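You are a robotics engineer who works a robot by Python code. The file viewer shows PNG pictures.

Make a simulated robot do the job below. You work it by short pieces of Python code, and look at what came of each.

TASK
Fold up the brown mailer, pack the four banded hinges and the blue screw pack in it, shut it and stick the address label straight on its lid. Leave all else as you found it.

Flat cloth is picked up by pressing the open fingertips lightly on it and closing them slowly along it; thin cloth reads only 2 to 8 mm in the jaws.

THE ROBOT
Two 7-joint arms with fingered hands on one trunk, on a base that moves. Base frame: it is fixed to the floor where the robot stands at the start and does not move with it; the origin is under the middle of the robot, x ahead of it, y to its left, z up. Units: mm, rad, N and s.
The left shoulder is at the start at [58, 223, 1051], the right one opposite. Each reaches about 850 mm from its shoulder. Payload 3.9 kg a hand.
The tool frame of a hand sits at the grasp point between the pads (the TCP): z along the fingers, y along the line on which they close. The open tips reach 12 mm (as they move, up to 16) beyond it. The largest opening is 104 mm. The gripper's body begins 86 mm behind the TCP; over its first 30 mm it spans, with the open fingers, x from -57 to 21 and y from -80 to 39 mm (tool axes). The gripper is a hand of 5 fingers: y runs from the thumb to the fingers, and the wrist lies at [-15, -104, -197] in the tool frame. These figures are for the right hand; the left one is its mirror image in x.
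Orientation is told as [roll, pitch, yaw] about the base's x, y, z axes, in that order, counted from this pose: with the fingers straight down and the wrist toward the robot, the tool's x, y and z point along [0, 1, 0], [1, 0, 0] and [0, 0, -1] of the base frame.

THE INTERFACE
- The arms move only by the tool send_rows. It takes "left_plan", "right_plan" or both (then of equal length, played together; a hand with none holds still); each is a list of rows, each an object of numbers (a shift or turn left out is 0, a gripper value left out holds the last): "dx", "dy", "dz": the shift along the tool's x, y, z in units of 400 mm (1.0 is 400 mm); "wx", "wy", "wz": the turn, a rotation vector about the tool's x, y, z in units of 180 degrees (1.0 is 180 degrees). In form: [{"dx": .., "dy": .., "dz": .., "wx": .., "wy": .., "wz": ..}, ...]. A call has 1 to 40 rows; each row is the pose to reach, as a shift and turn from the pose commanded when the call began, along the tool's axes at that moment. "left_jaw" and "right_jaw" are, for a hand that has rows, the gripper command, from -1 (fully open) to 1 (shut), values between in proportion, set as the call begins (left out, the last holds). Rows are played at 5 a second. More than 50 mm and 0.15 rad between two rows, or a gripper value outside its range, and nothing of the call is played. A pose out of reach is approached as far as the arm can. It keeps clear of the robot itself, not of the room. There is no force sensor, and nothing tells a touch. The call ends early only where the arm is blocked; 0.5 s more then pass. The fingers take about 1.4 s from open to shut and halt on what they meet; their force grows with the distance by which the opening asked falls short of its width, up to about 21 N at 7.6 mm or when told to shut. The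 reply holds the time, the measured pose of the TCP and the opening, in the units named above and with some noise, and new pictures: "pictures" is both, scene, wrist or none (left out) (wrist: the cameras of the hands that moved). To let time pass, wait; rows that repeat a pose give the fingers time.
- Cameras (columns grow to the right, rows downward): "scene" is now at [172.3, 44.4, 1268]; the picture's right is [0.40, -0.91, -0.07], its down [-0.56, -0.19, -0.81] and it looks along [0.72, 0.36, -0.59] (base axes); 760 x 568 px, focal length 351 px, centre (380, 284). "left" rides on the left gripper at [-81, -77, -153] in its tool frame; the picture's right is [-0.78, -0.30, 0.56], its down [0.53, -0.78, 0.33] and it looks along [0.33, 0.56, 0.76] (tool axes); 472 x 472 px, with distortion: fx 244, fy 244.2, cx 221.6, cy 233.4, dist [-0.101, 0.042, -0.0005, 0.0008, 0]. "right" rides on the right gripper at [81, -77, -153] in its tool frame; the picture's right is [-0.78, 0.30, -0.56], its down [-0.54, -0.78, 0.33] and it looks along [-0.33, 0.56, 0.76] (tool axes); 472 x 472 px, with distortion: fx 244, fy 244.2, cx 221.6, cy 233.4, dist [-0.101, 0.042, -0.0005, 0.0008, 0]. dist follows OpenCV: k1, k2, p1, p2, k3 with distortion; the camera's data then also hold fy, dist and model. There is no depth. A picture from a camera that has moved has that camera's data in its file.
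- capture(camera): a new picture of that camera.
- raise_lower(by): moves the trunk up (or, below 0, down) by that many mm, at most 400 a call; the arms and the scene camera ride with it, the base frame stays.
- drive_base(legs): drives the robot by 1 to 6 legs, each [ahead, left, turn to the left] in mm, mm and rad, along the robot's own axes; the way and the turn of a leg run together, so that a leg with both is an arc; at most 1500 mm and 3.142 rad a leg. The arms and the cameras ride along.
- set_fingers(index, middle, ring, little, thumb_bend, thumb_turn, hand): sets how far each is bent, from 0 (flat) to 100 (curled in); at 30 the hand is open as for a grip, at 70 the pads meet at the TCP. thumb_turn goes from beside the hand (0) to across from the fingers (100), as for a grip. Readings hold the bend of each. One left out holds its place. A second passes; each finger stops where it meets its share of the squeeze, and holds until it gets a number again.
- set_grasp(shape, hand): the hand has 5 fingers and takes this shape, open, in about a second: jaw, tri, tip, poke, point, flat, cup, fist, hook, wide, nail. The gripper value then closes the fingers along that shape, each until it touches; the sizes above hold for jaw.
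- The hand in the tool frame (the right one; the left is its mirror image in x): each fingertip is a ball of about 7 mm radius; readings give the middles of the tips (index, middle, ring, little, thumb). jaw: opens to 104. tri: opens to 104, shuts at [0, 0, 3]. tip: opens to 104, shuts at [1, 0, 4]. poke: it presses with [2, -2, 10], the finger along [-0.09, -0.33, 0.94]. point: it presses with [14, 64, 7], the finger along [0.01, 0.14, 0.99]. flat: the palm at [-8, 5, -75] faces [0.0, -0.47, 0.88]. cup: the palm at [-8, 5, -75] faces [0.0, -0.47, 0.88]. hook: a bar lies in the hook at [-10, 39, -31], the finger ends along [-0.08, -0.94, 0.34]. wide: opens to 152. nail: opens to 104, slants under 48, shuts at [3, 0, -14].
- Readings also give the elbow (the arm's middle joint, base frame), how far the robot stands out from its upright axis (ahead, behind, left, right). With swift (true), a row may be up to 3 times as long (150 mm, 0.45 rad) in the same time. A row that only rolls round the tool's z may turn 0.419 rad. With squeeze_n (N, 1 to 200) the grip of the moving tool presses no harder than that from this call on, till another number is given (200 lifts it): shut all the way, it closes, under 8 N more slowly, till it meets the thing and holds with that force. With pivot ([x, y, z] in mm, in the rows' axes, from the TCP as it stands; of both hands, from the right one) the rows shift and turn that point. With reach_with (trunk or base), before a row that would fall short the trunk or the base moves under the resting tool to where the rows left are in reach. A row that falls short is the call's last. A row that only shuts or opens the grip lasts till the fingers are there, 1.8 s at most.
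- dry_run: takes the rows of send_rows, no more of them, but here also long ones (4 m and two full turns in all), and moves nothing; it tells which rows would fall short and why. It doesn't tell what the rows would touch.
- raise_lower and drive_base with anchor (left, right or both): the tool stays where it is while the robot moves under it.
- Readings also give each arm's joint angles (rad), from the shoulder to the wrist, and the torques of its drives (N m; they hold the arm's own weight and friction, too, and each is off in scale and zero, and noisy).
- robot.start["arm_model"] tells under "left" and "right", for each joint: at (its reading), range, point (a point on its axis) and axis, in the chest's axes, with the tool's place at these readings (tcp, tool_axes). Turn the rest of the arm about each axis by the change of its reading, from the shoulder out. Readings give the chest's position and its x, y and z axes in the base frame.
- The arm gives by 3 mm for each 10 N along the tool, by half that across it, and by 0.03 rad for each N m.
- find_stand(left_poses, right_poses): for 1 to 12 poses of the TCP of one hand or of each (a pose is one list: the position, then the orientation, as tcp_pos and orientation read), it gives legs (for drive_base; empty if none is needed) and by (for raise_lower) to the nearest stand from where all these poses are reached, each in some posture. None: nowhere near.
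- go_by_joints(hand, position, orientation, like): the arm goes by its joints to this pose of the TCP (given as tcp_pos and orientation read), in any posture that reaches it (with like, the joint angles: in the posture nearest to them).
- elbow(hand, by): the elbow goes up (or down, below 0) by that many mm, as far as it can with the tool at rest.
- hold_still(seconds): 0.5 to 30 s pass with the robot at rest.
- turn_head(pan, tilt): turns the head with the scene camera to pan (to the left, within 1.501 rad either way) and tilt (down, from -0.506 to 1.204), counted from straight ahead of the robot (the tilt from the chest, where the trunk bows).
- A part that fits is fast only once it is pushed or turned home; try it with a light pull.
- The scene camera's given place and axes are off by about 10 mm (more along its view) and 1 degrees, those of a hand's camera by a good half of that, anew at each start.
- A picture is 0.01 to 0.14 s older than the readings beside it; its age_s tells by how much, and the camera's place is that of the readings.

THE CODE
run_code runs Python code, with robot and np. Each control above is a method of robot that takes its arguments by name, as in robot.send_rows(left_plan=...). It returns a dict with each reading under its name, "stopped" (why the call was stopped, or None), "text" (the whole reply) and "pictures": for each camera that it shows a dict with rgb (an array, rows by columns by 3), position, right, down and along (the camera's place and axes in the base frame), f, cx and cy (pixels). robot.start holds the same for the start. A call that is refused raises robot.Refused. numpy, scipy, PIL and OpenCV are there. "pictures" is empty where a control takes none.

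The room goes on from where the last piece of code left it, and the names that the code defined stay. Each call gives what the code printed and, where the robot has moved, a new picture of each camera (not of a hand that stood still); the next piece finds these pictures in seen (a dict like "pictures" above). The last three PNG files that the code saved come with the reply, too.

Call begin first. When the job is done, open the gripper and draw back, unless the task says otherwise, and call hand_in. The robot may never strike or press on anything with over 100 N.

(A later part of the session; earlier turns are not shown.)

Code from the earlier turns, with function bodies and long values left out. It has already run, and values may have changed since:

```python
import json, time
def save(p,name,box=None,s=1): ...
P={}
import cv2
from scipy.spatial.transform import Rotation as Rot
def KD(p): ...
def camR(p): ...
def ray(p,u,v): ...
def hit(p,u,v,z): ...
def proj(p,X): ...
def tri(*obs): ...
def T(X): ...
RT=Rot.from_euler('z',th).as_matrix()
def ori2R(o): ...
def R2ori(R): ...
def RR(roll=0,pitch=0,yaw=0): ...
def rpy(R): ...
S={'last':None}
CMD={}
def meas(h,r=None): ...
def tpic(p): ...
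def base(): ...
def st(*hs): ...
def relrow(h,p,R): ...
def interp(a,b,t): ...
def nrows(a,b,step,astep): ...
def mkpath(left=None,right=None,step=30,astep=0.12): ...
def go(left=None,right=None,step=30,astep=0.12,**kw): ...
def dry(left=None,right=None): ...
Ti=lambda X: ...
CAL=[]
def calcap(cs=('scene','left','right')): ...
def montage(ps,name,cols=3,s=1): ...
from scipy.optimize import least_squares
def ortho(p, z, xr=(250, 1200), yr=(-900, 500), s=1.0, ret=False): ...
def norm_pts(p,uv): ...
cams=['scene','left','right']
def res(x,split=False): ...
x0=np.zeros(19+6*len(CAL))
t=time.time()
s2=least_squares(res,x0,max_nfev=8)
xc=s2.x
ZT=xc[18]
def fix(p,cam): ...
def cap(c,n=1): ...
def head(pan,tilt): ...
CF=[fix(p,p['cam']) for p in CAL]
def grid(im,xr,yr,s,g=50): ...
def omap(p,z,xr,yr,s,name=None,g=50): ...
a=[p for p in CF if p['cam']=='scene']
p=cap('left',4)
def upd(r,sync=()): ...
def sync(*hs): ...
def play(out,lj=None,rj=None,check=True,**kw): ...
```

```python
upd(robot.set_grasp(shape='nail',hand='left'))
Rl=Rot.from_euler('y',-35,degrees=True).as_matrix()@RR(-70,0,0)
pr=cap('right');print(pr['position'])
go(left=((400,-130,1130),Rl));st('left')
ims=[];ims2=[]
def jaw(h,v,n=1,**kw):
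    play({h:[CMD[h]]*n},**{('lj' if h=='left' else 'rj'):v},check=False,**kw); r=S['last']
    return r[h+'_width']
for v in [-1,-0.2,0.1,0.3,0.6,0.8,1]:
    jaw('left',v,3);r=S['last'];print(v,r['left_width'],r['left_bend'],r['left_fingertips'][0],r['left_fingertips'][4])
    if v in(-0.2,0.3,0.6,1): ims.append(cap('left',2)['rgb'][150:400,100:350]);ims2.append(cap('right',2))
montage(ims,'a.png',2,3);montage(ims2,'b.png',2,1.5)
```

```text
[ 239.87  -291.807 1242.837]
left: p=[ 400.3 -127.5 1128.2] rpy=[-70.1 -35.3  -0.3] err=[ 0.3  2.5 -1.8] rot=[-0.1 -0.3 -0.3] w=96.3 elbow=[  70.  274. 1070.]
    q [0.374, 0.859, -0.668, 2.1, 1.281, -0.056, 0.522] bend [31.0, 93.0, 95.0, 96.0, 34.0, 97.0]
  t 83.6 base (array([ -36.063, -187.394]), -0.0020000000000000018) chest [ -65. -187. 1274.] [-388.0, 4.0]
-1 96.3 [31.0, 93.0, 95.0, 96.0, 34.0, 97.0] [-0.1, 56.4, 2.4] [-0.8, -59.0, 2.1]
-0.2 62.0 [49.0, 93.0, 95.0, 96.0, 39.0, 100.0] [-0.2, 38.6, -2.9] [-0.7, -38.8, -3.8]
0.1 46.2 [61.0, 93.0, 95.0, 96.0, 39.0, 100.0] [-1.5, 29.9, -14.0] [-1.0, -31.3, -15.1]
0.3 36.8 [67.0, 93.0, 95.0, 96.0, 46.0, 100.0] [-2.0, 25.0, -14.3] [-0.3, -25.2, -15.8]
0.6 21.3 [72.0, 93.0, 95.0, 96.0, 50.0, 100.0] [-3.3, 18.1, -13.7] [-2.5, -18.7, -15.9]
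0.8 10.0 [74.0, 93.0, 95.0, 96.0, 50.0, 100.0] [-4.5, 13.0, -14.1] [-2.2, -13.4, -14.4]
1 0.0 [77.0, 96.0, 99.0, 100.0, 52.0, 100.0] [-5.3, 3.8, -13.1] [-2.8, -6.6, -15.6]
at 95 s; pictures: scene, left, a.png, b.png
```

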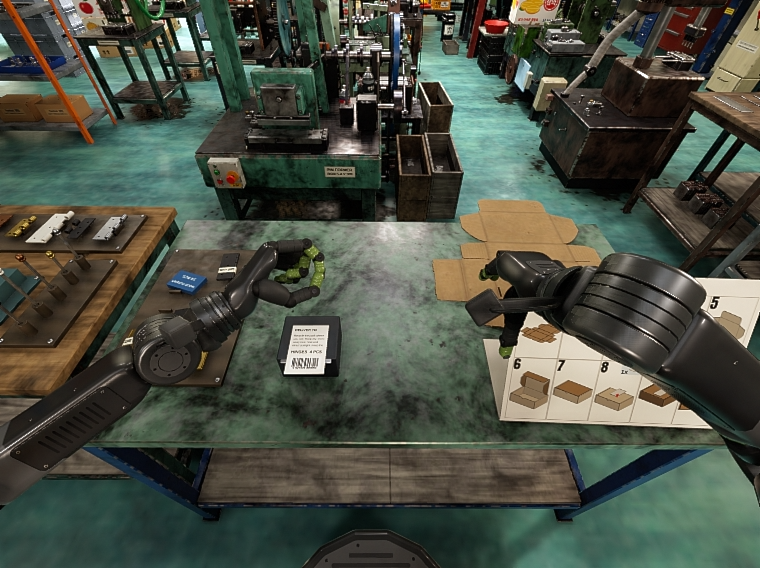

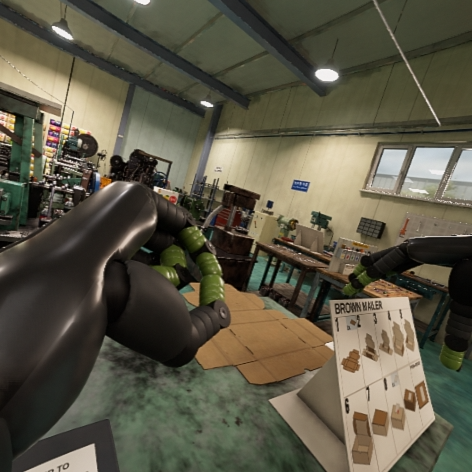

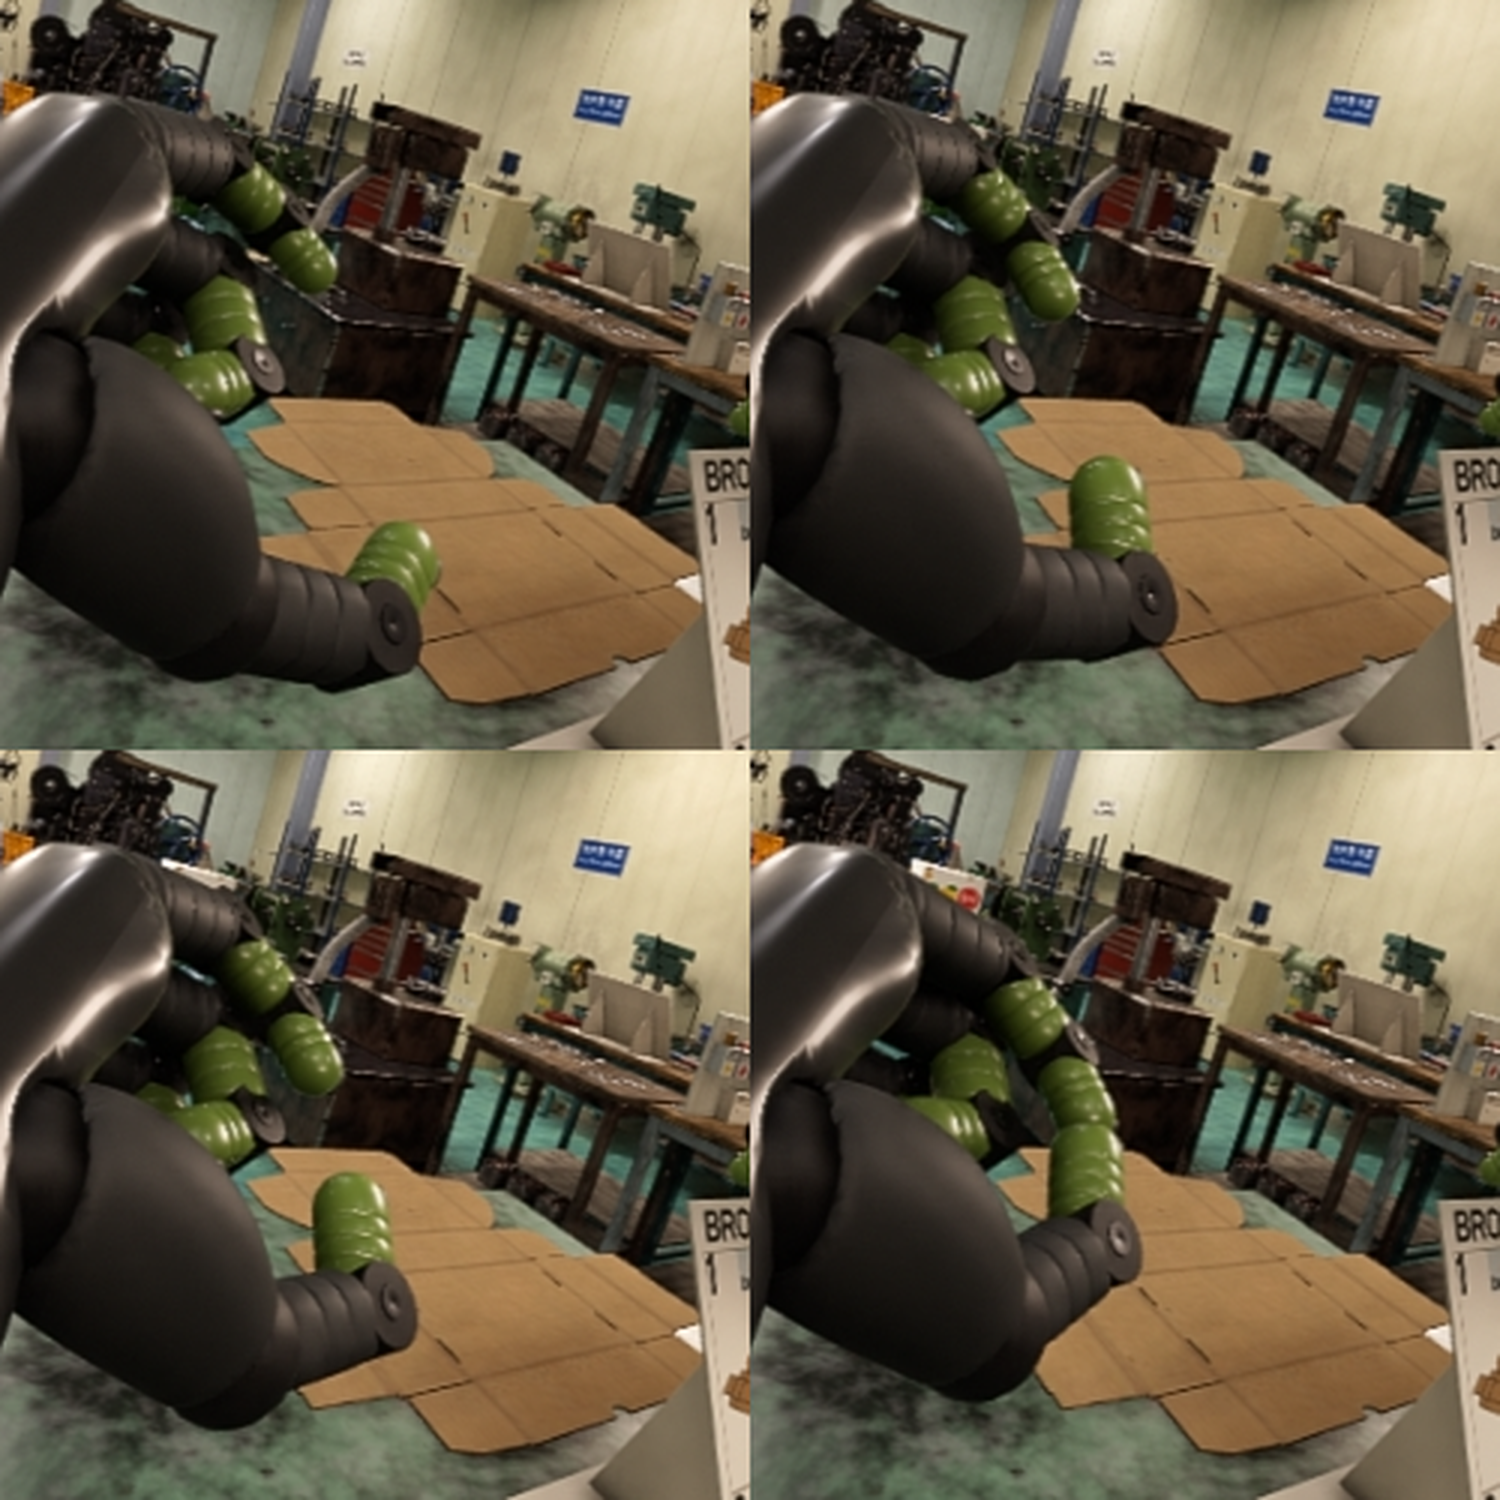

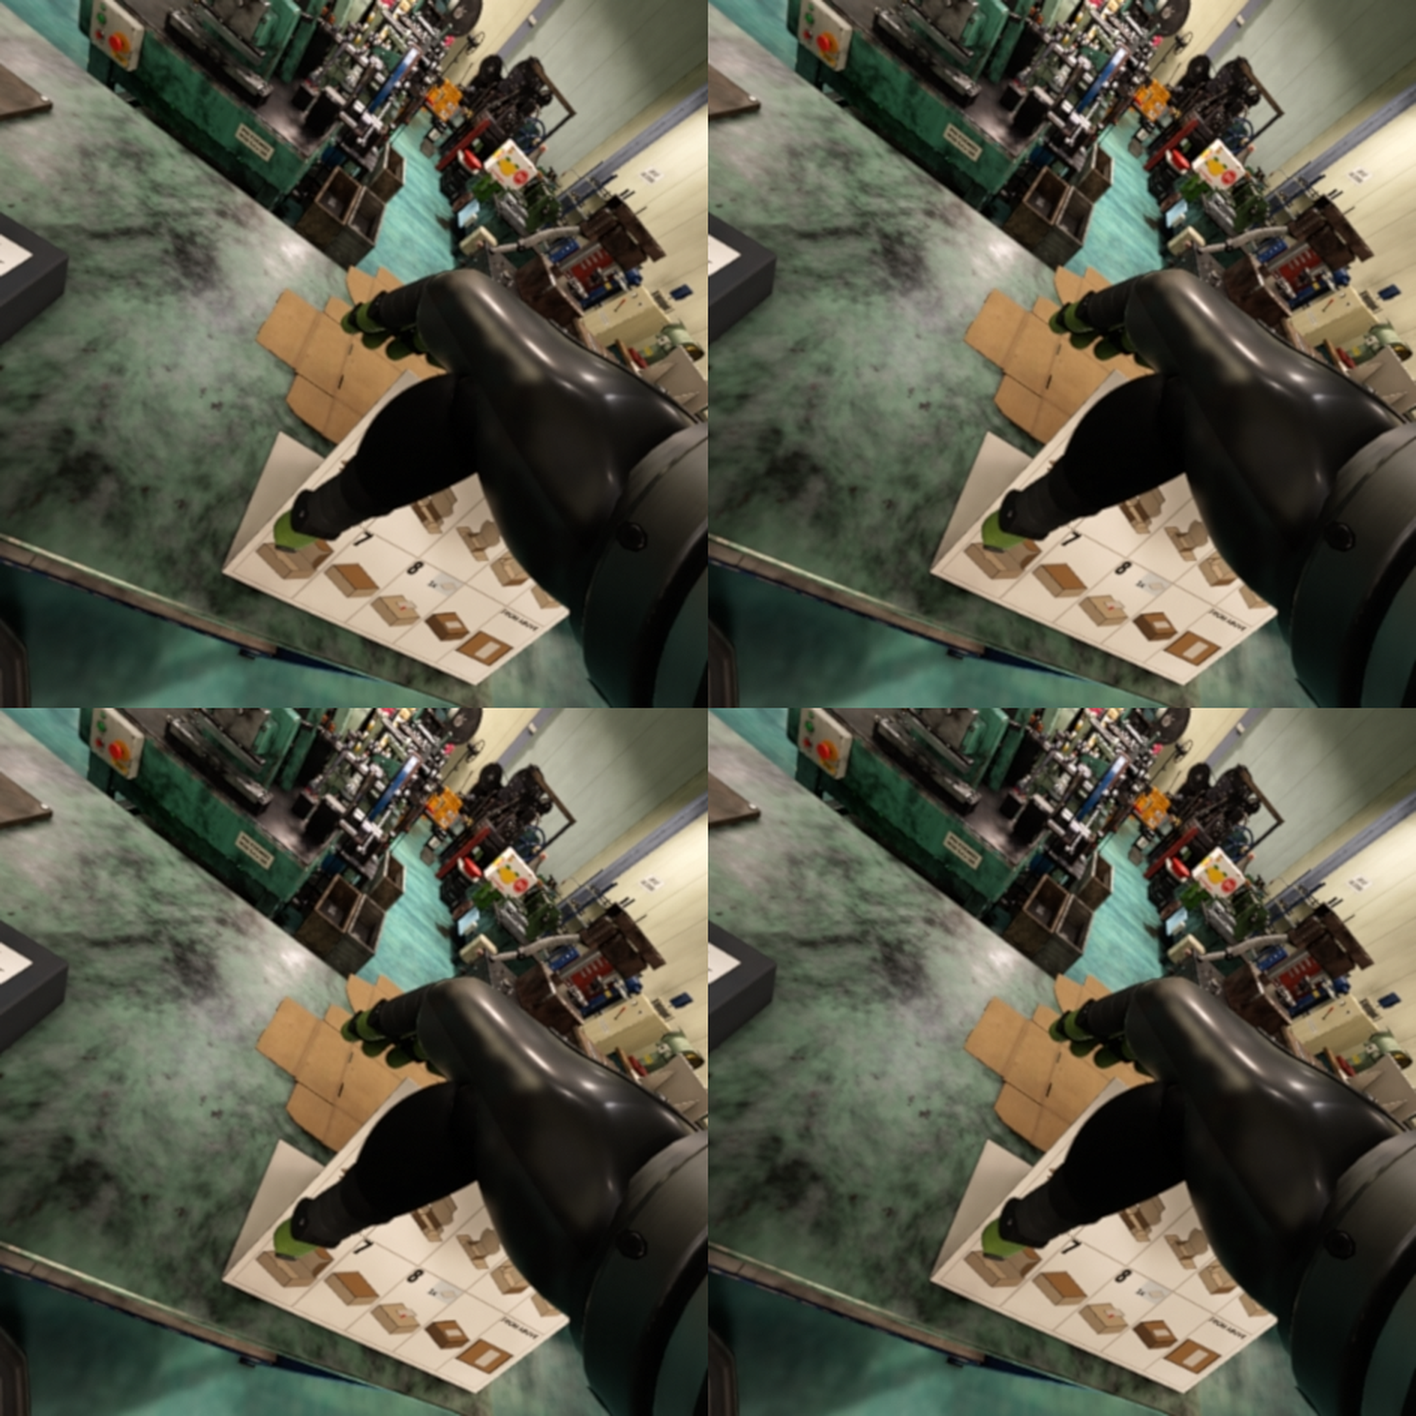

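```python
AM=robot.start['arm_model']
def chest(r=None):
    r=r or S['last']; A=RT.T@np.array(r['chest axes'],float).T
    u,_,vt=np.linalg.svd(A); return RT.T@np.array(r['chest position'],float),u@vt
def fk(h,q,ch=None):
    m=AM[h];c,A=ch or chest();R=np.eye(3);t=np.zeros(3);pts=[];axs=[]
    for i in range(7):
        a=np.array(m['axis'][i]);a=a/np.linalg.norm(a);p=np.array(m['point'][i])
        pts.append(R@p+t);axs.append(R@a)
        Ri=Rot.from_rotvec(a*(q[i]-m['at'][i])).as_matrix()
        t=R@(p-Ri@p)+t;R=R@Ri
    tcp=R@np.array(m['tcp'])+t;Rt=R@np.array(m['tool_axes']).T
    return c+A@tcp,A@Rt,np.array(pts)@A.T+c,np.array(axs)@A.T
for h in ('left','right'):
    p,R,pts,_=fk(h,S['last'][h+'_joint angles']);print(p,meas(h)[0],rpy(R),pts[[1,3,5]])
a_,b_=np.meshgrid(np.linspace(0,1,30),np.linspace(0,1,40))
c00,c01,c10,c11=map(np.array,[(322,-443,798.),(303,-865,798.),(470,-447,1063.),(451,-867,1063.)])
CARD=(c00*((1-a_)*(1-b_))[...,None]+c01*((1-a_)*b_)[...,None]+c10*(a_*(1-b_))[...,None]+c11*(a_*b_)[...,None]).reshape(-1,3)
def segd(Pn,a,b):
    d=b-a;t=np.clip((Pn-a)@d/(d@d),0,1);return np.linalg.norm(Pn-a-t[:,None]*d,axis=1).min()
def capsules(h,q,ch=None):
    p,R,pts,_=fk(h,q,ch);sx=1 if h=='right' else -1
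    L=lambda v:p+R@(np.array(v,float)*[sx,1,1])
    return [(pts[1],pts[3],60),(pts[3],pts[4],60),(pts[4],pts[5],48),(pts[5],pts[6],52),(pts[6],L([-18,0,-85]),42),(L([81,-77,-153]),L([85,-85,-175]),28)]
def clear(h,q=None,ch=None):
    q=q if q is not None else S['last'][h+'_joint angles']
    return min(segd(CARD,a,b)-r for a,b,r in capsules(h,q,ch))
print(clear('left'),clear('right'))
upd(robot.set_grasp(shape='jaw',hand='left'))
dry(right=((170,-640,1050),RR(0,0,-30)))
dry(left=((430,60,1150),RR(0,-10,0)))
```

```text
[ 398.187 -130.377 1129.719] [ 400.659 -128.851 1129.4  ] [-70.086 -35.067  -0.205] [[ -25.964   35.116 1274.449]
 [  70.824  272.686 1069.665]
 [ 282.922   60.551 1113.181]]
[ 347.552 -365.226 1108.437] [ 349.131 -363.772 1107.2  ] [  1.631 -11.314   1.591] [[ -26.659 -410.984 1273.983]
 [ 150.29  -633.749 1110.316]
 [ 207.179 -389.742 1280.833]]
375.34196172542073 156.30545992669283
right hand would fall short: row 1 (row 1: joint 4 at its end (1 is at the shoulder); short by 332.0 mm and 0.576 rad; the last pose is in reach with the trunk moved by -150.0 mm; with reach_with the robot looks for a place from which the rows are in reach)
right fingertips at the last pose, as now bent (base frame): [[612.0, -335.0, 1046.0], [617.0, -352.0, 1045.0], [620.0, -368.0, 1049.0], [622.0, -383.0, 1068.0], [499.0, -367.0, 1047.0]]
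every row is in reach
left fingertips at the last pose, as now bent (base frame): [[321.0, 373.0, 1158.0], [310.0, 385.0, 1157.0], [299.0, 396.0, 1161.0], [284.0, 405.0, 1180.0], [232.0, 298.0, 1138.0]]
at 96 s; pictures: scene, left
```

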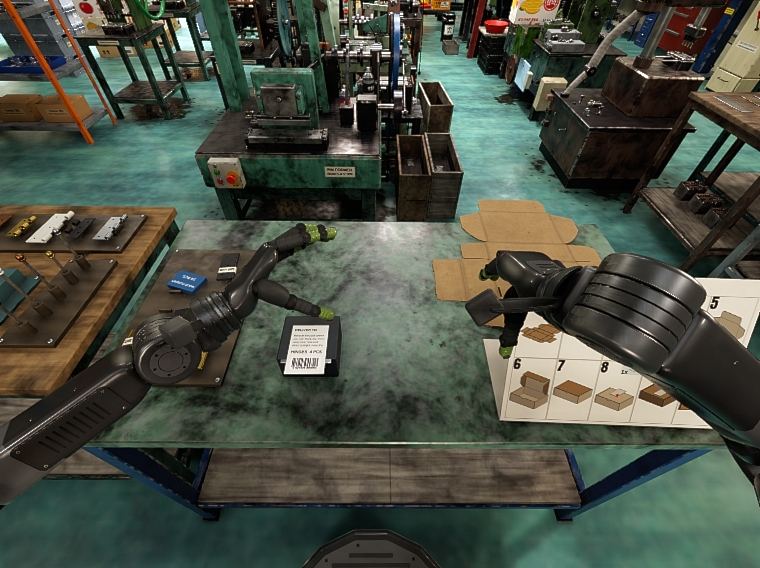

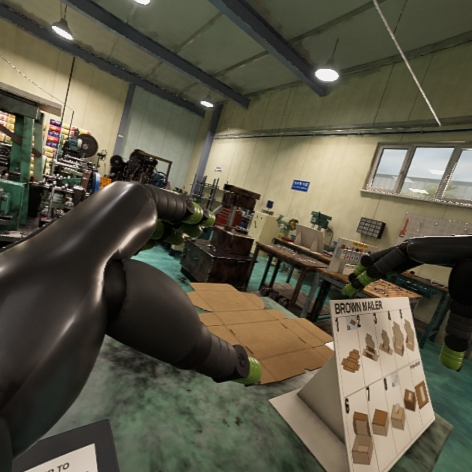

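```python
go(right=[((350,-480,1140),RR(0,-5,0)),((300,-680,1140),RR(0,0,-15)),((150,-800,1080),RR(0,0,-30))],left=((430,60,1160),RR(0,-10,0)),step=45);st();print(clear('right'))
upd(robot.raise_lower(by=-220),('left','right'));st();print(clear('right'),S['last']['stands out'])
```

```text
left: p=[ 429.5   63.1 1160.2] rpy=[  0.2 -10.   -0.3] err=[-0.5  3.1  0.2] rot=[ 0.2  0.  -0.3] w=96.0 elbow=[ 154.  290. 1170.]
    q [0.962, 0.925, -0.583, 2.185, 0.834, -1.655, 0.82] bend [30.0, 30.0, 30.0, 30.0, 34.0, 97.0]
right: p=[ 149.2 -798.4 1080.9] rpy=[  0.3  -0.1 -30.1] err=[-0.8  1.6  0.9] rot=[ 0.2 -0.2 -0.1] w=104.0 elbow=[-136. -642. 1068.]
    q [-0.499, 0.73, 1.347, 2.063, 1.009, -1.726, 0.028] bend [30.0, 30.0, 30.0, 30.0, 30.0, 97.0]
  t 104.4 base (array([ -36.063, -187.394]), -0.0020000000000000018) chest [ -66. -188. 1273.] [-388.0, 4.0]
282.23678283175803
left: p=[430.6  62.5 940.3] rpy=[  0.2 -10.2  -0.3] err=[0. 0. 0.] rot=[0. 0. 0.] w=96.0 elbow=[199. 283. 917.]
    q [1.025, 0.885, -0.375, 2.349, 0.855, -1.831, 0.82] bend [30.0, 30.0, 30.0, 30.0, 34.0, 97.0]
right: p=[ 148.1 -797.8  860.6] rpy=[  0.4  -0.2 -30.1] err=[0. 0. 0.] rot=[0. 0. 0.] w=104.0 elbow=[-107. -626.  837.]
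    q [-0.393, 0.658, 1.52, 2.1, 1.098, -1.782, -0.054] bend [30.0, 30.0, 30.0, 30.0, 30.0, 97.0]
  t 107.9 base (array([ -36.063, -187.394]), -0.0020000000000000018) chest [ -14. -187. 1050.] [-168.0, 224.0]
174.32390060567445 [537.0, 427.0, 550.0, 686.0]
at 108 s; pictures: scene, right, left
```

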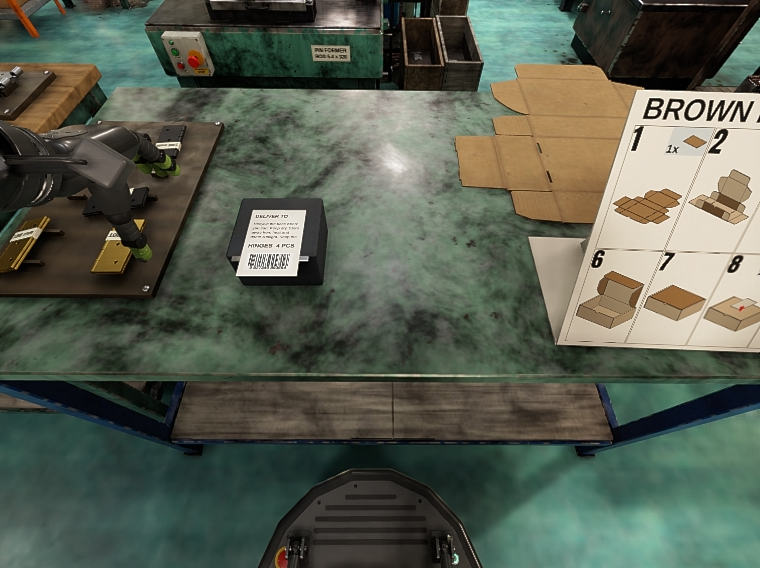

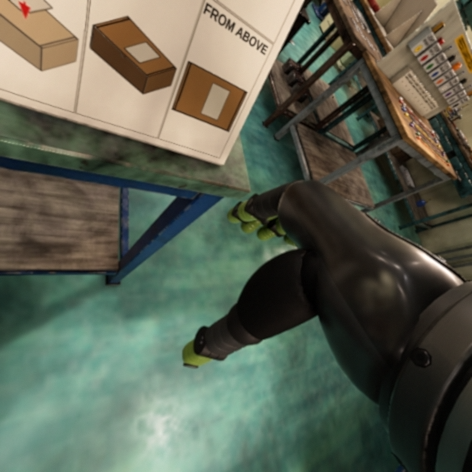

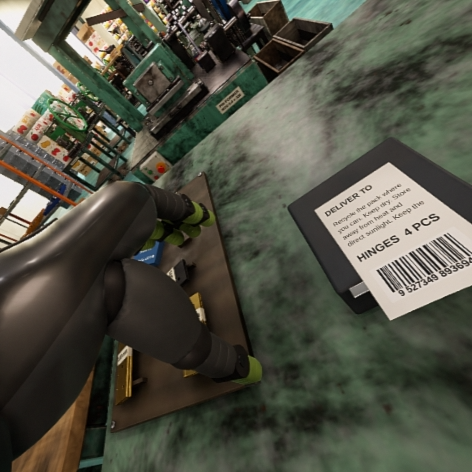

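```python
ps=cap('scene',3);pl=cap('left',3);P['s8']=ps;P['l8']=pl;P['r8']=cap('right',3)
print('disp back-left top',tri((ps,241,199),(pl,288,207)))
print('disp back-right top',tri((ps,323,198),(pl,391,137)))
print('label bl',tri((ps,250,210),(pl,315,207)),'br',tri((ps,305,209),(pl,394,156)),'fl',tri((ps,236,276),(pl,390,321)))
print('base front',hit(ps,370,469,200),hit(CF[-3],370,529,200),tri((ps,370,469),(CF[-3],368,529)))
go(left=((520,40,980),RR(0,-10,-20)))
upd(robot.drive_base(legs=[[20,-280,0]]),('left','right'));st()
dry(left=[((690,-400,900),RR(0,0,-30)),((690,-400,810),RR(0,0,-30)),((690,50,810),RR(0,0,-30))])
```

```text
disp back-left top (array([512.593,  -1.131, 876.66 ]), [0.1, 0.1])
disp back-right top (array([ 523.833, -118.302,  867.621]), [0.9, 0.9])
label bl (array([485.049, -22.152, 884.206]), [1.6, 1.6]) br (array([486.994, -98.247, 883.398]), [0.6, 0.6]) fl (array([379.643, -21.113, 871.83 ]), [0.2, 0.2])
base front [ 224.575 -184.456  200.   ] [ 228.188 -183.035  200.   ] (array([ 217.547, -181.703,  275.111]), [3.7, 3.7])
left: p=[ 537.7 -239.3  980. ] rpy=[  0.1  -9.7 -19.6] err=[0. 0. 0.] rot=[0. 0. 0.] w=96.0 elbow=[266. -21. 944.]
    q [1.255, 0.775, -0.482, 1.934, 1.037, -1.62, 0.391] bend [30.0, 30.0, 30.0, 30.0, 34.0, 97.0]
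right: p=[  168.6 -1077.4   857.5] rpy=[  0.4  -0.1 -30.1] err=[0. 0. 0.] rot=[0. 0. 0.] w=104.0 elbow=[ -88. -907.  836.]
    q [-0.393, 0.658, 1.52, 2.098, 1.098, -1.782, -0.054] bend [30.0, 30.0, 30.0, 30.0, 30.0, 97.0]
  t 118.8 base (array([ -15.508, -464.692]), -0.0050000000000000044) chest [   5. -469. 1049.] [-168.0, 223.0]
left hand would fall short: row 3 (row 3: the arm is stretched; short by 69.0 mm and 0.0 rad; the last pose is in reach with the trunk moved by -100.0 mm; with reach_with the robot looks for a place from which the rows are in reach)
left fingertips at the last pose, as now bent (base frame): [[533.0, 511.0, 806.0], [529.0, 527.0, 805.0], [526.0, 543.0, 809.0], [520.0, 558.0, 828.0], [416.0, 490.0, 808.0]]
at 119 s; pictures: scene, right, left
```

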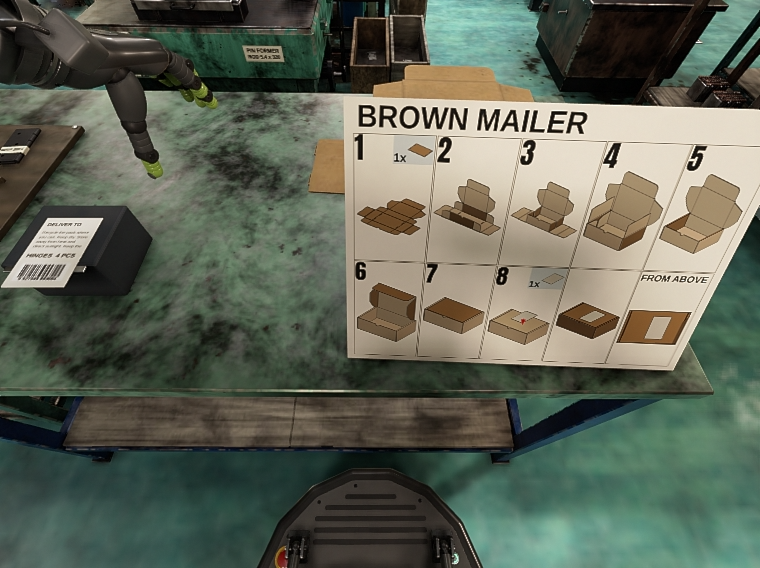

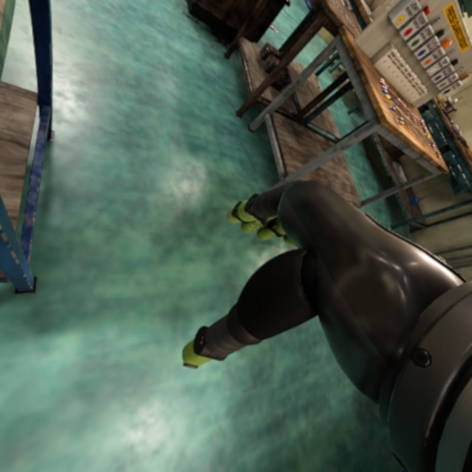

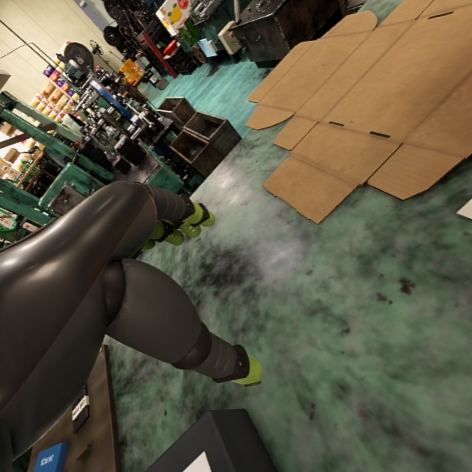

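```python
def tips(h,r=None):
    r=r or S['last'];p,R=meas(h,r);return p+np.array(r[h+'_fingertips'])@R.T
def tq(h): return np.array(S['last'][h+'_joint torques'])
def Jv(h):
    p,R,pts,ax=fk(h,S['last'][h+'_joint angles']);return np.cross(ax,(p-pts)/1000)
def fest(h,t0):
    J=Jv(h);w=np.array([1/.5,1/.5,1/.4,1/.25,1/.08,1/.08,1/.05]);return -np.linalg.lstsq(J*w[:,None],(tq(h)-t0)*w,rcond=None)[0]
def mv(h,d=(0,0,0),**kw): return go(**{h:(CMD[h][0]+np.array(d,float),None)},**kw)
jaw('left',-0.9,3)
go(left=[((690,-400,900),RR(0,0,-10)),((709,-430,830),RR(0,0,-10))]);st('left');print(clear('left'))
go(left=((709,-430,818),None),step=5);t0=tq('left');f0=np.array(S['last']['left_fingertips'])
for i in range(7):
    mv('left',(0,0,-1.5));r=S['last']
    print(CMD['left'][0][2],meas('left')[0],tips('left')[:,2],(np.array(r['left_fingertips'])-f0)[[0,1,4]].ravel(),fest('left',t0),tq('left'))
```

```text
left: p=[ 709.5 -432.1  828.1] rpy=[ -0.2  -0.2 -10. ] err=[ 0.5 -2.1 -1.9] rot=[-0.3 -0.1  0. ] w=97.4 elbow=[ 358. -238.  950.]
    q [1.424, 0.065, -0.852, 0.918, 0.59, -1.272, 0.449] bend [32.0, 32.0, 32.0, 32.0, 33.0, 97.0]
  t 125.3 base (array([ -15.435, -464.76 ]), -0.0050000000000000044) chest [   6. -469. 1049.] [-168.0, 223.0]
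83.27472469734798
816.5 [ 709.422 -432.578  815.7  ] [811.595 811.129 815.866 833.595 814.125] [0. 0. 0. 0. 0. 0. 0. 0. 0.] [-0.475  0.021  0.154] [19.74 -0.14  3.91  4.62 -0.46  0.93  0.1 ]
815.0 [ 709.349 -432.51   815.7  ] [811.595 811.129 815.866 833.595 814.125] [0. 0. 0. 0. 0. 0. 0. 0. 0.] [0.338 0.251 0.584] [18.85  0.12  3.68  4.88 -0.31  0.8   0.11]
813.5 [ 708.297 -432.764  814.7  ] [810.925 811.071 815.234 832.976 812.779] [ 0.   0.   0.   0.3 -1.2 -0.6  0.   0.   0. ] [ 0.74  -0.808  1.731] [18.33  0.69  3.17  4.17 -0.44  0.46  0.14]
812.0 [ 708.727 -432.889  814.4  ] [810.632 810.76  814.908 832.633 812.479] [ 0.   0.   0.   0.3 -1.2 -0.6  0.   0.   0. ] [-0.071 -0.126  4.465] [16.51  0.32  3.2   3.51 -0.33  0.39  0.13]
810.5 [ 709.637 -432.64   813.4  ] [809.968 810.714 814.25  831.969 811.132] [ 0.   0.   0.   0.6  0.1 -1.2  0.   0.   0. ] [ 0.144 -0.635  5.337] [15.52  0.98  2.79  3.4  -0.39  0.2   0.13]
809.0 [ 710.061 -432.624  813.1  ] [809.698 810.995 814.112 831.898 809.872] [ 0.   0.   0.   0.3 -1.2 -1.7 -1.5 -0.2  0.9] [-1.413  0.454  8.773] [14.56 -0.16  2.06  2.16 -0.24  0.22  0.09]
807.5 [ 709.417 -432.437  813.   ] [809.998 810.692 814.385 832.147 808.992] [ 0.   0.   0.   0.3 -0.5 -1.1 -0.5  0.9  1.3] [-0.726  0.137 10.094] [13.25  1.08  2.17  1.79 -0.1  -0.05  0.09]
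at 130 s; pictures: scene, left
```

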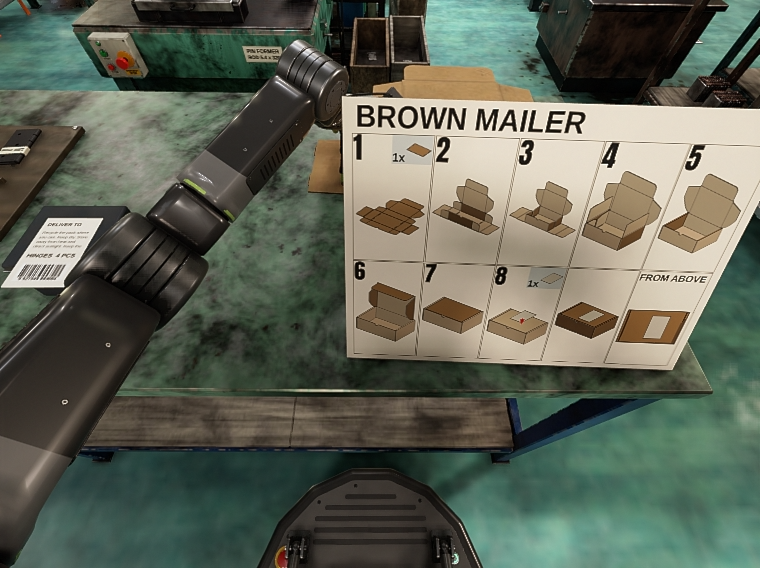

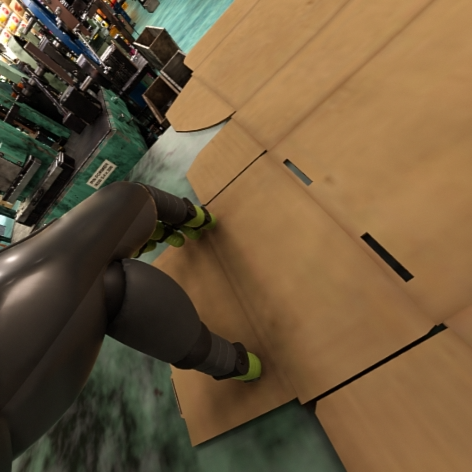

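```python
mv('left',(0,0,1.5))
mv('left',(0,150,0),step=15);st('left');print(fest('left',t0),tips('left')[:,2])
p=cap('scene');omap(p,ZT+2,(450,1150),(-750,150),1.5,'a.png')
```

```text
left: p=[ 710.7 -284.3  810.5] rpy=[ -0.2  -0.7 -10.3] err=[ 1.7 -4.3  1.5] rot=[-0.4 -0.7 -0.3] w=98.4 elbow=[ 336. -146.  927.]
    q [1.325, 0.365, -0.77, 1.063, 0.731, -1.23, 0.251] bend [32.0, 31.0, 32.0, 32.0, 32.0, 97.0]
  t 132.7 base (array([ -15.508, -464.692]), -0.0050000000000000044) chest [   5. -468. 1052.] [-168.0, 223.0]
[ 0.984 -1.105  5.248] [807.359 807.298 811.236 828.957 807.061]
at 133 s; pictures: scene, left, a.png
```

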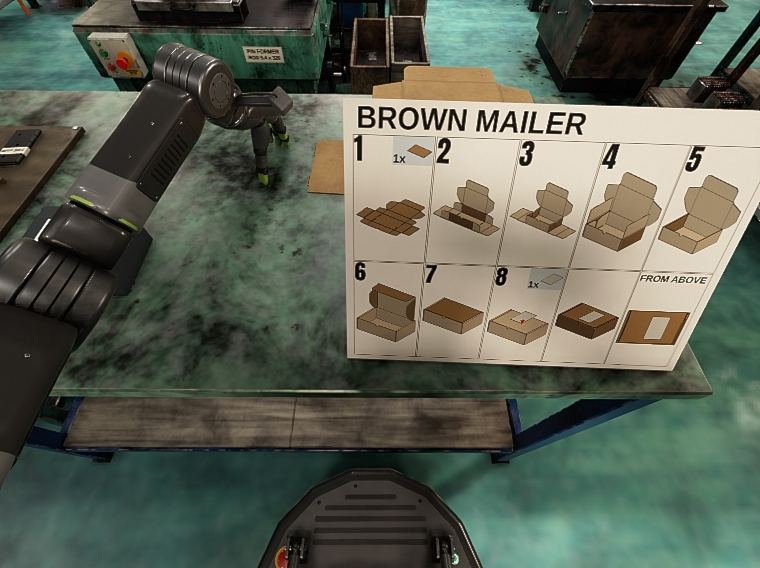

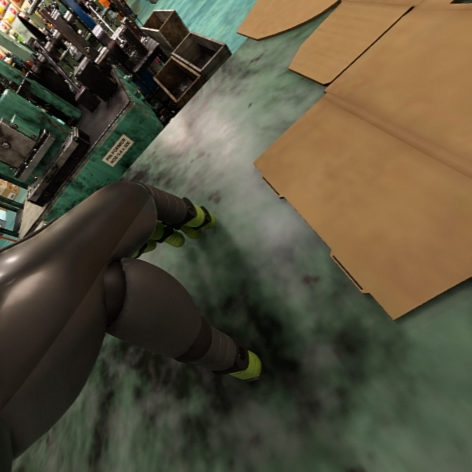

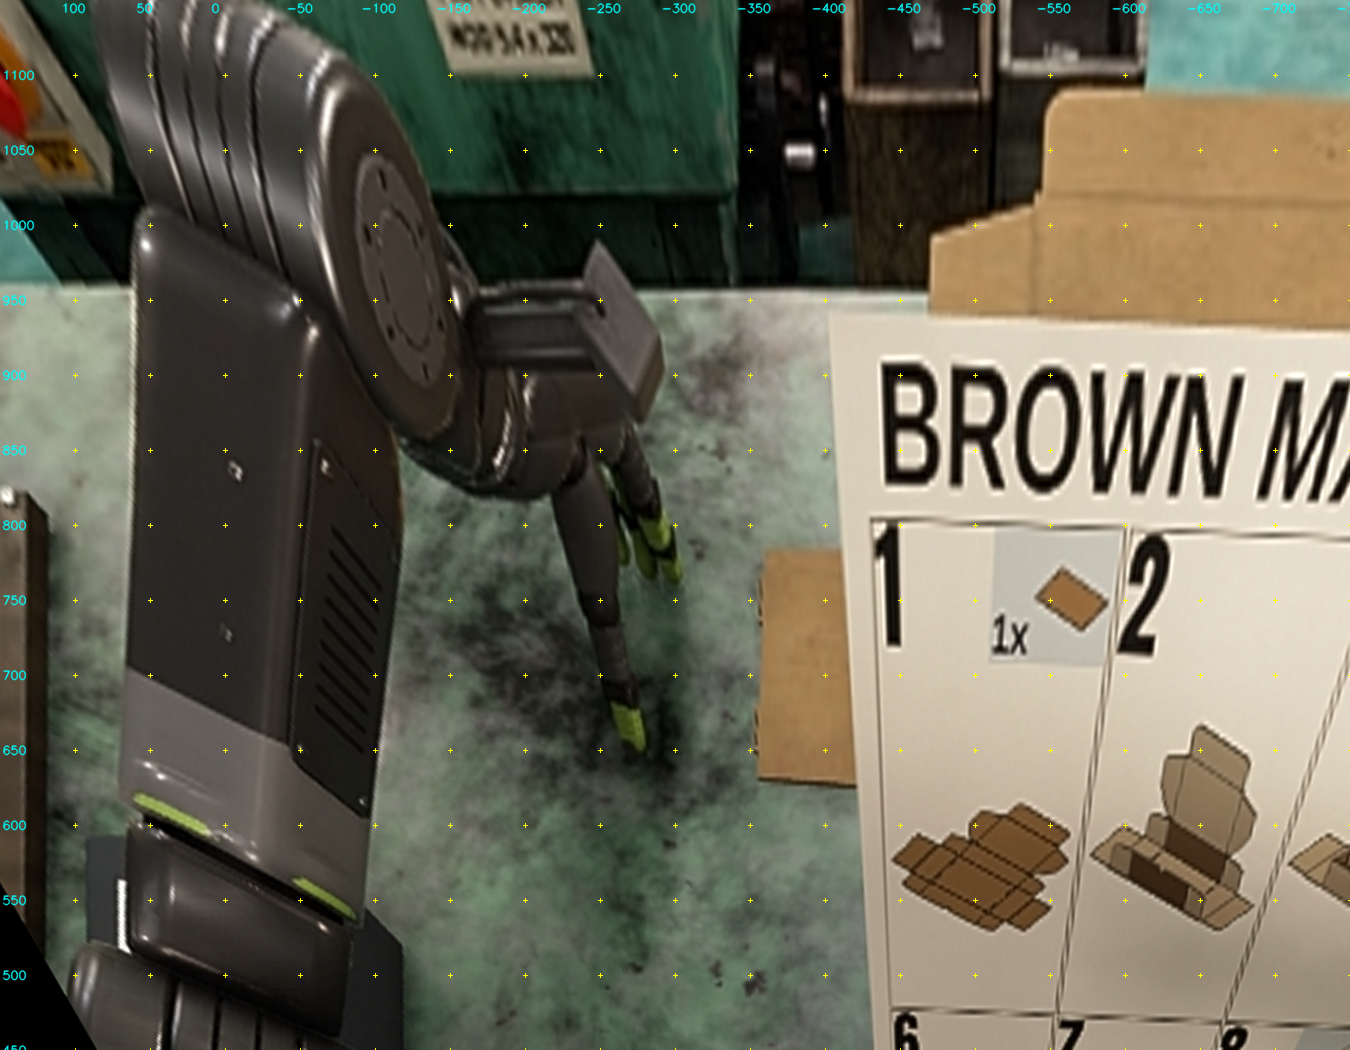

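```python
mv('left',(0,0,40))
upd(robot.set_grasp(shape='flat',hand='left'));upd(robot.hold_still(seconds=1))
r=S['last'];print(r['left_bend'],r['left_fingertips'])
for b in (8,14):
    upd(robot.set_fingers(index=b,middle=b,ring=b,hand='left'));r=upd(robot.hold_still(seconds=0.5));print(r['left_bend'],r['left_fingertips'])
```

```text
[1.0, 0.0, 0.0, 0.0, 32.0, 0.0] [[-11.9, 95.7, -24.2], [10.7, 106.2, -18.9], [32.7, 97.9, -24.2], [54.7, 76.1, -36.9], [-41.1, 55.5, -46.7]]
[7.0, 8.0, 7.0, 0.0, 32.0, 0.0] [[-10.0, 88.3, -14.5], [10.7, 95.6, -8.8], [33.0, 89.2, -14.9], [55.2, 75.5, -35.8], [-41.1, 55.5, -46.7]]
[13.0, 14.0, 14.0, 0.0, 33.0, 6.0] [[-9.5, 80.8, -8.9], [10.1, 85.1, -4.0], [29.4, 82.3, -9.8], [55.2, 75.5, -35.8], [-41.1, 55.5, -46.7]]
at 138 s; pictures: scene, left
```

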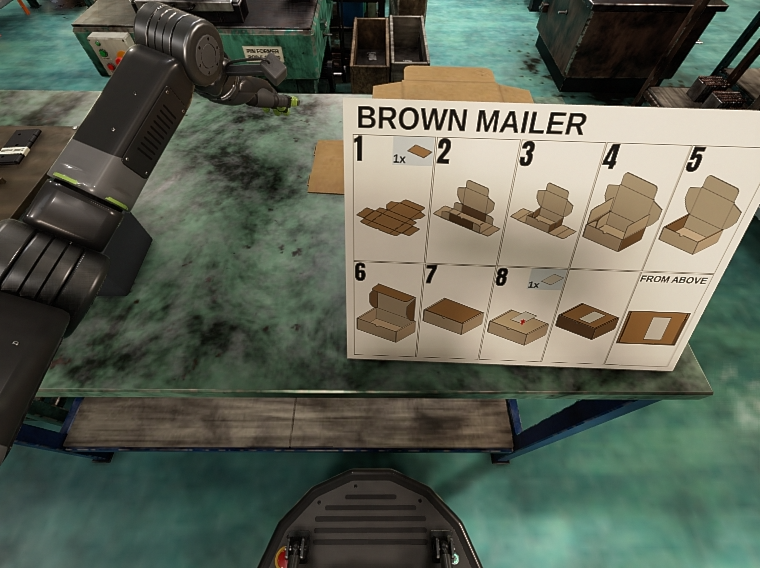

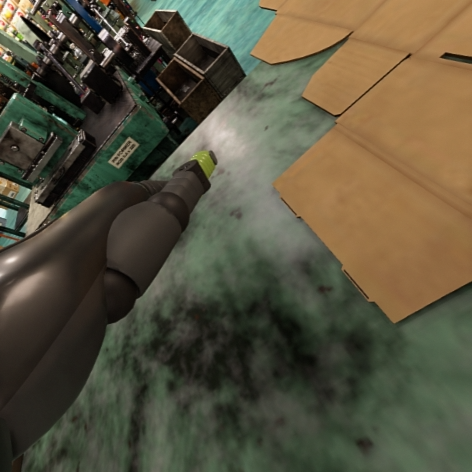

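```python
upd(robot.set_fingers(index=9,middle=4,ring=9,hand='left'));r=upd(robot.hold_still(seconds=0.5));print(r['left_bend'],r['left_fingertips'])
def at(P_,R,loc): return (np.array(P_,float)-R@np.array(loc,float),R)
loc=np.mean(r['left_fingertips'][:3],0);R=RR(0,0,-25)
go(left=at((760,-455,840),R,loc));go(left=at((760,-455,816),R,loc),step=6);print(clear('left'))
def touch(h,d,F,nmax=15,verbose=True,t0=None):
    t0=tq(h) if t0 is None else t0;u=-np.array(d,float)/np.linalg.norm(d)
    for i in range(nmax):
        mv(h,d,check=False);f=fest(h,t0)
        if verbose: print(' ',CMD[h][0],tips(h)[:,2].round(1),f.round(1))
        if f@u>F: break
    return t0
t0=touch('left',(0,0,-2),5,8)
mv('left',(0,40,0),step=8);print(fest('left',t0),tips('left'))
p=cap('scene');omap(p,ZT+3,(450,1150),(-750,150),1.5,'a.png')
```

```text
[9.0, 4.0, 9.0, 0.0, 33.0, 6.0] [[-10.3, 86.3, -12.8], [10.5, 101.0, -13.4], [30.6, 87.9, -14.8], [55.2, 75.5, -35.8], [-41.1, 55.5, -46.7]]
92.04294788513774
  [ 672.522 -425.537  800.333] [815.7 814.5 815.8 836.7 847.9] [-0.6  0.1  0.3]
  [ 672.522 -425.537  798.333] [812.5 811.3 812.6 833.5 844.7] [-0.2 -0.3 -0.5]
  [ 672.522 -425.537  796.333] [811.3 810.1 811.5 832.4 843.4] [ 0.1 -0.1 -0.1]
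  [ 672.522 -425.537  794.333] [810.3 809.1 810.4 831.4 842.3] [ 0.2 -0.5 -0.5]
  [ 672.522 -425.537  792.333] [811.5 810.1 809.7 830.6 841.6] [-0.2  0.1  2.1]
  [ 672.522 -425.537  790.333] [809.3 808.3 808.3 829.1 840. ] [ 0.2 -0.2  2.1]
  [ 672.522 -425.537  788.333] [809.8 808.3 808.3 829.7 840.2] [ 3.7 -0.9  4.2]
  [ 672.522 -425.537  786.333] [808.8 809.2 807.7 827.8 838.3] [ 1.9 -0.8  4.6]
[ 2.425 -0.229  5.084] [[ 750.709 -436.765  811.131]
 [ 770.198 -423.587  808.06 ]
 [ 766.068 -400.119  807.599]
 [ 763.898 -370.614  827.428]
 [ 704.758 -449.254  837.946]]
at 150 s; pictures: scene, left, a.png
```

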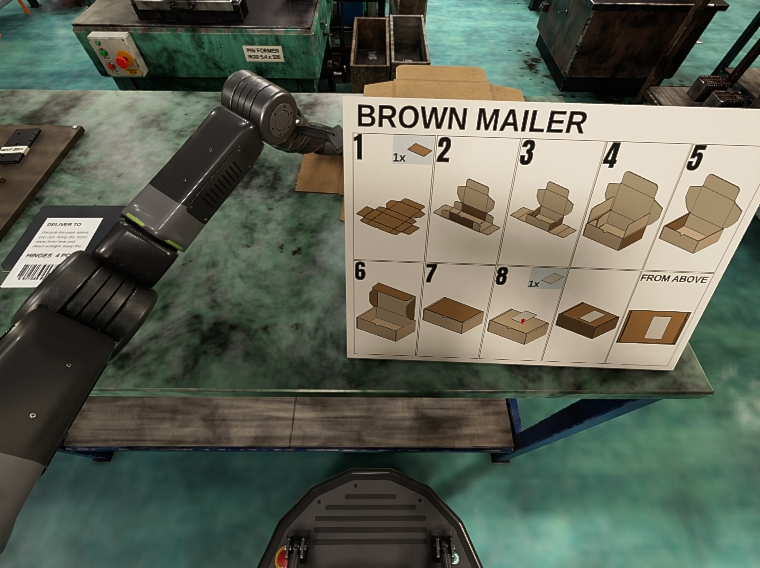

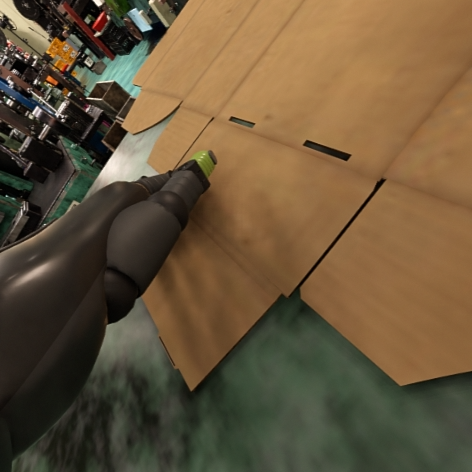

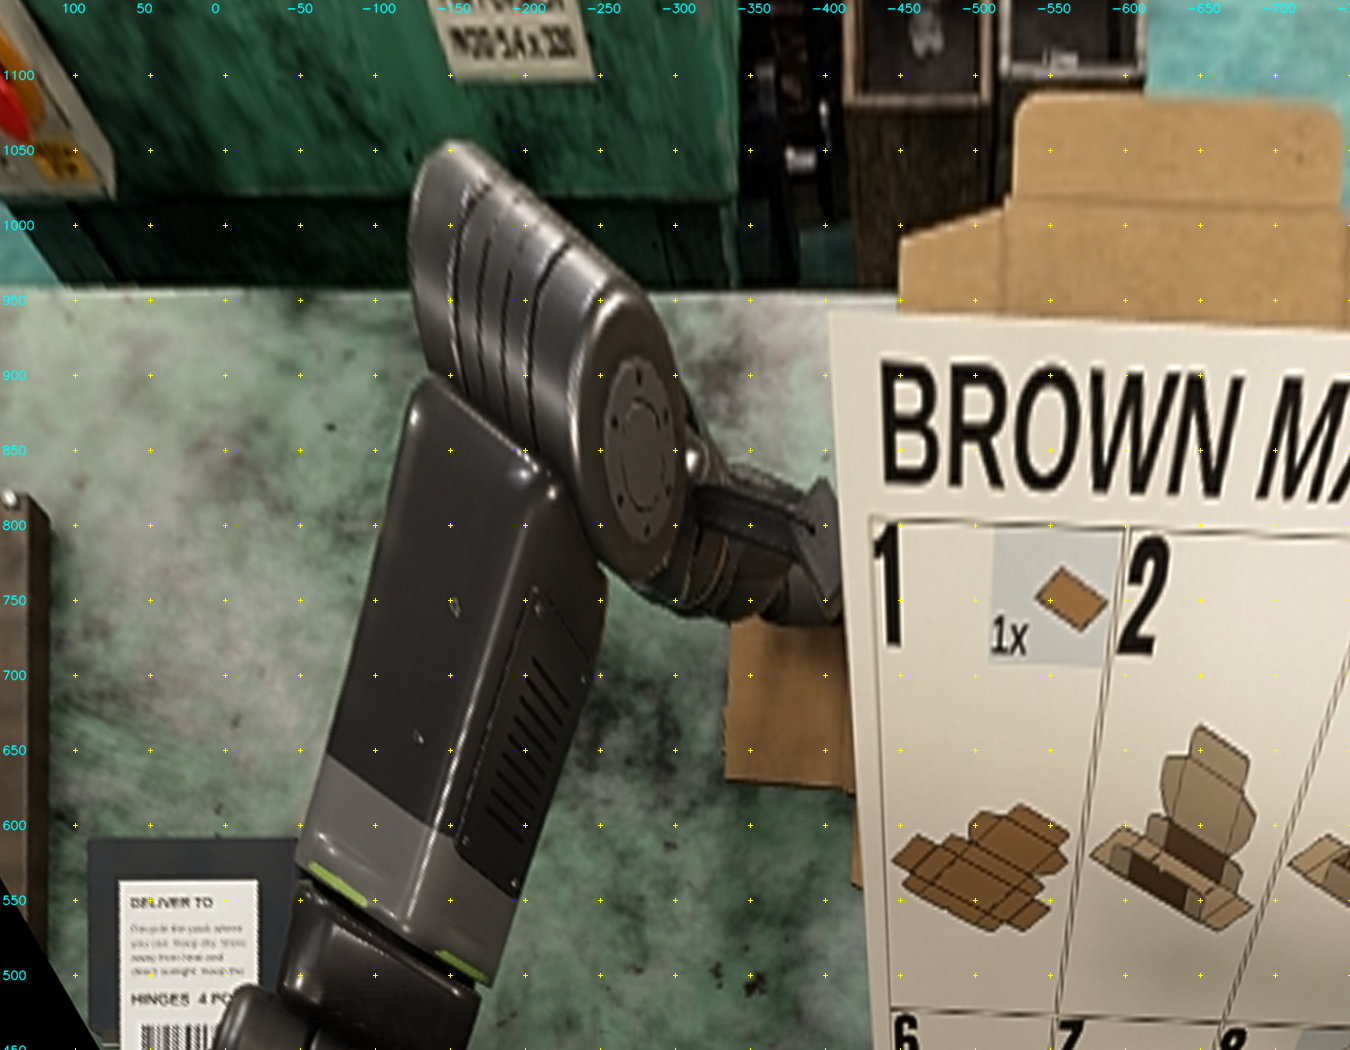

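```python
mv('left',(0,200,0),step=12);print(fest('left',t0),tips('left'));st('left')
p=cap('scene');omap(p,ZT+3,(450,1150),(-750,150),1.5,'a.png')
```

```text
[ 6.817 -3.341  6.914] [[ 747.651 -236.531  807.372]
 [ 769.691 -228.502  808.737]
 [ 763.982 -204.647  807.297]
 [ 766.084 -171.671  829.21 ]
 [ 706.974 -250.311  839.896]]
left: p=[ 675.1 -190.2  791.7] rpy=[ -0.2  -1.4 -25. ] err=[ 2.6 -4.7  5.4] rot=[-0.8 -1.2 -0. ] w=38.2 elbow=[292. -73. 914.]
    q [1.216, 0.592, -0.668, 1.138, 1.037, -1.192, -0.195] bend [10.0, 3.0, 10.0, 0.0, 32.0, 0.0]
  t 154.1 base (array([ -15.435, -464.76 ]), -0.0050000000000000044) chest [   4. -468. 1049.] [-168.0, 223.0]
at 154 s; pictures: scene, left, a.png
```

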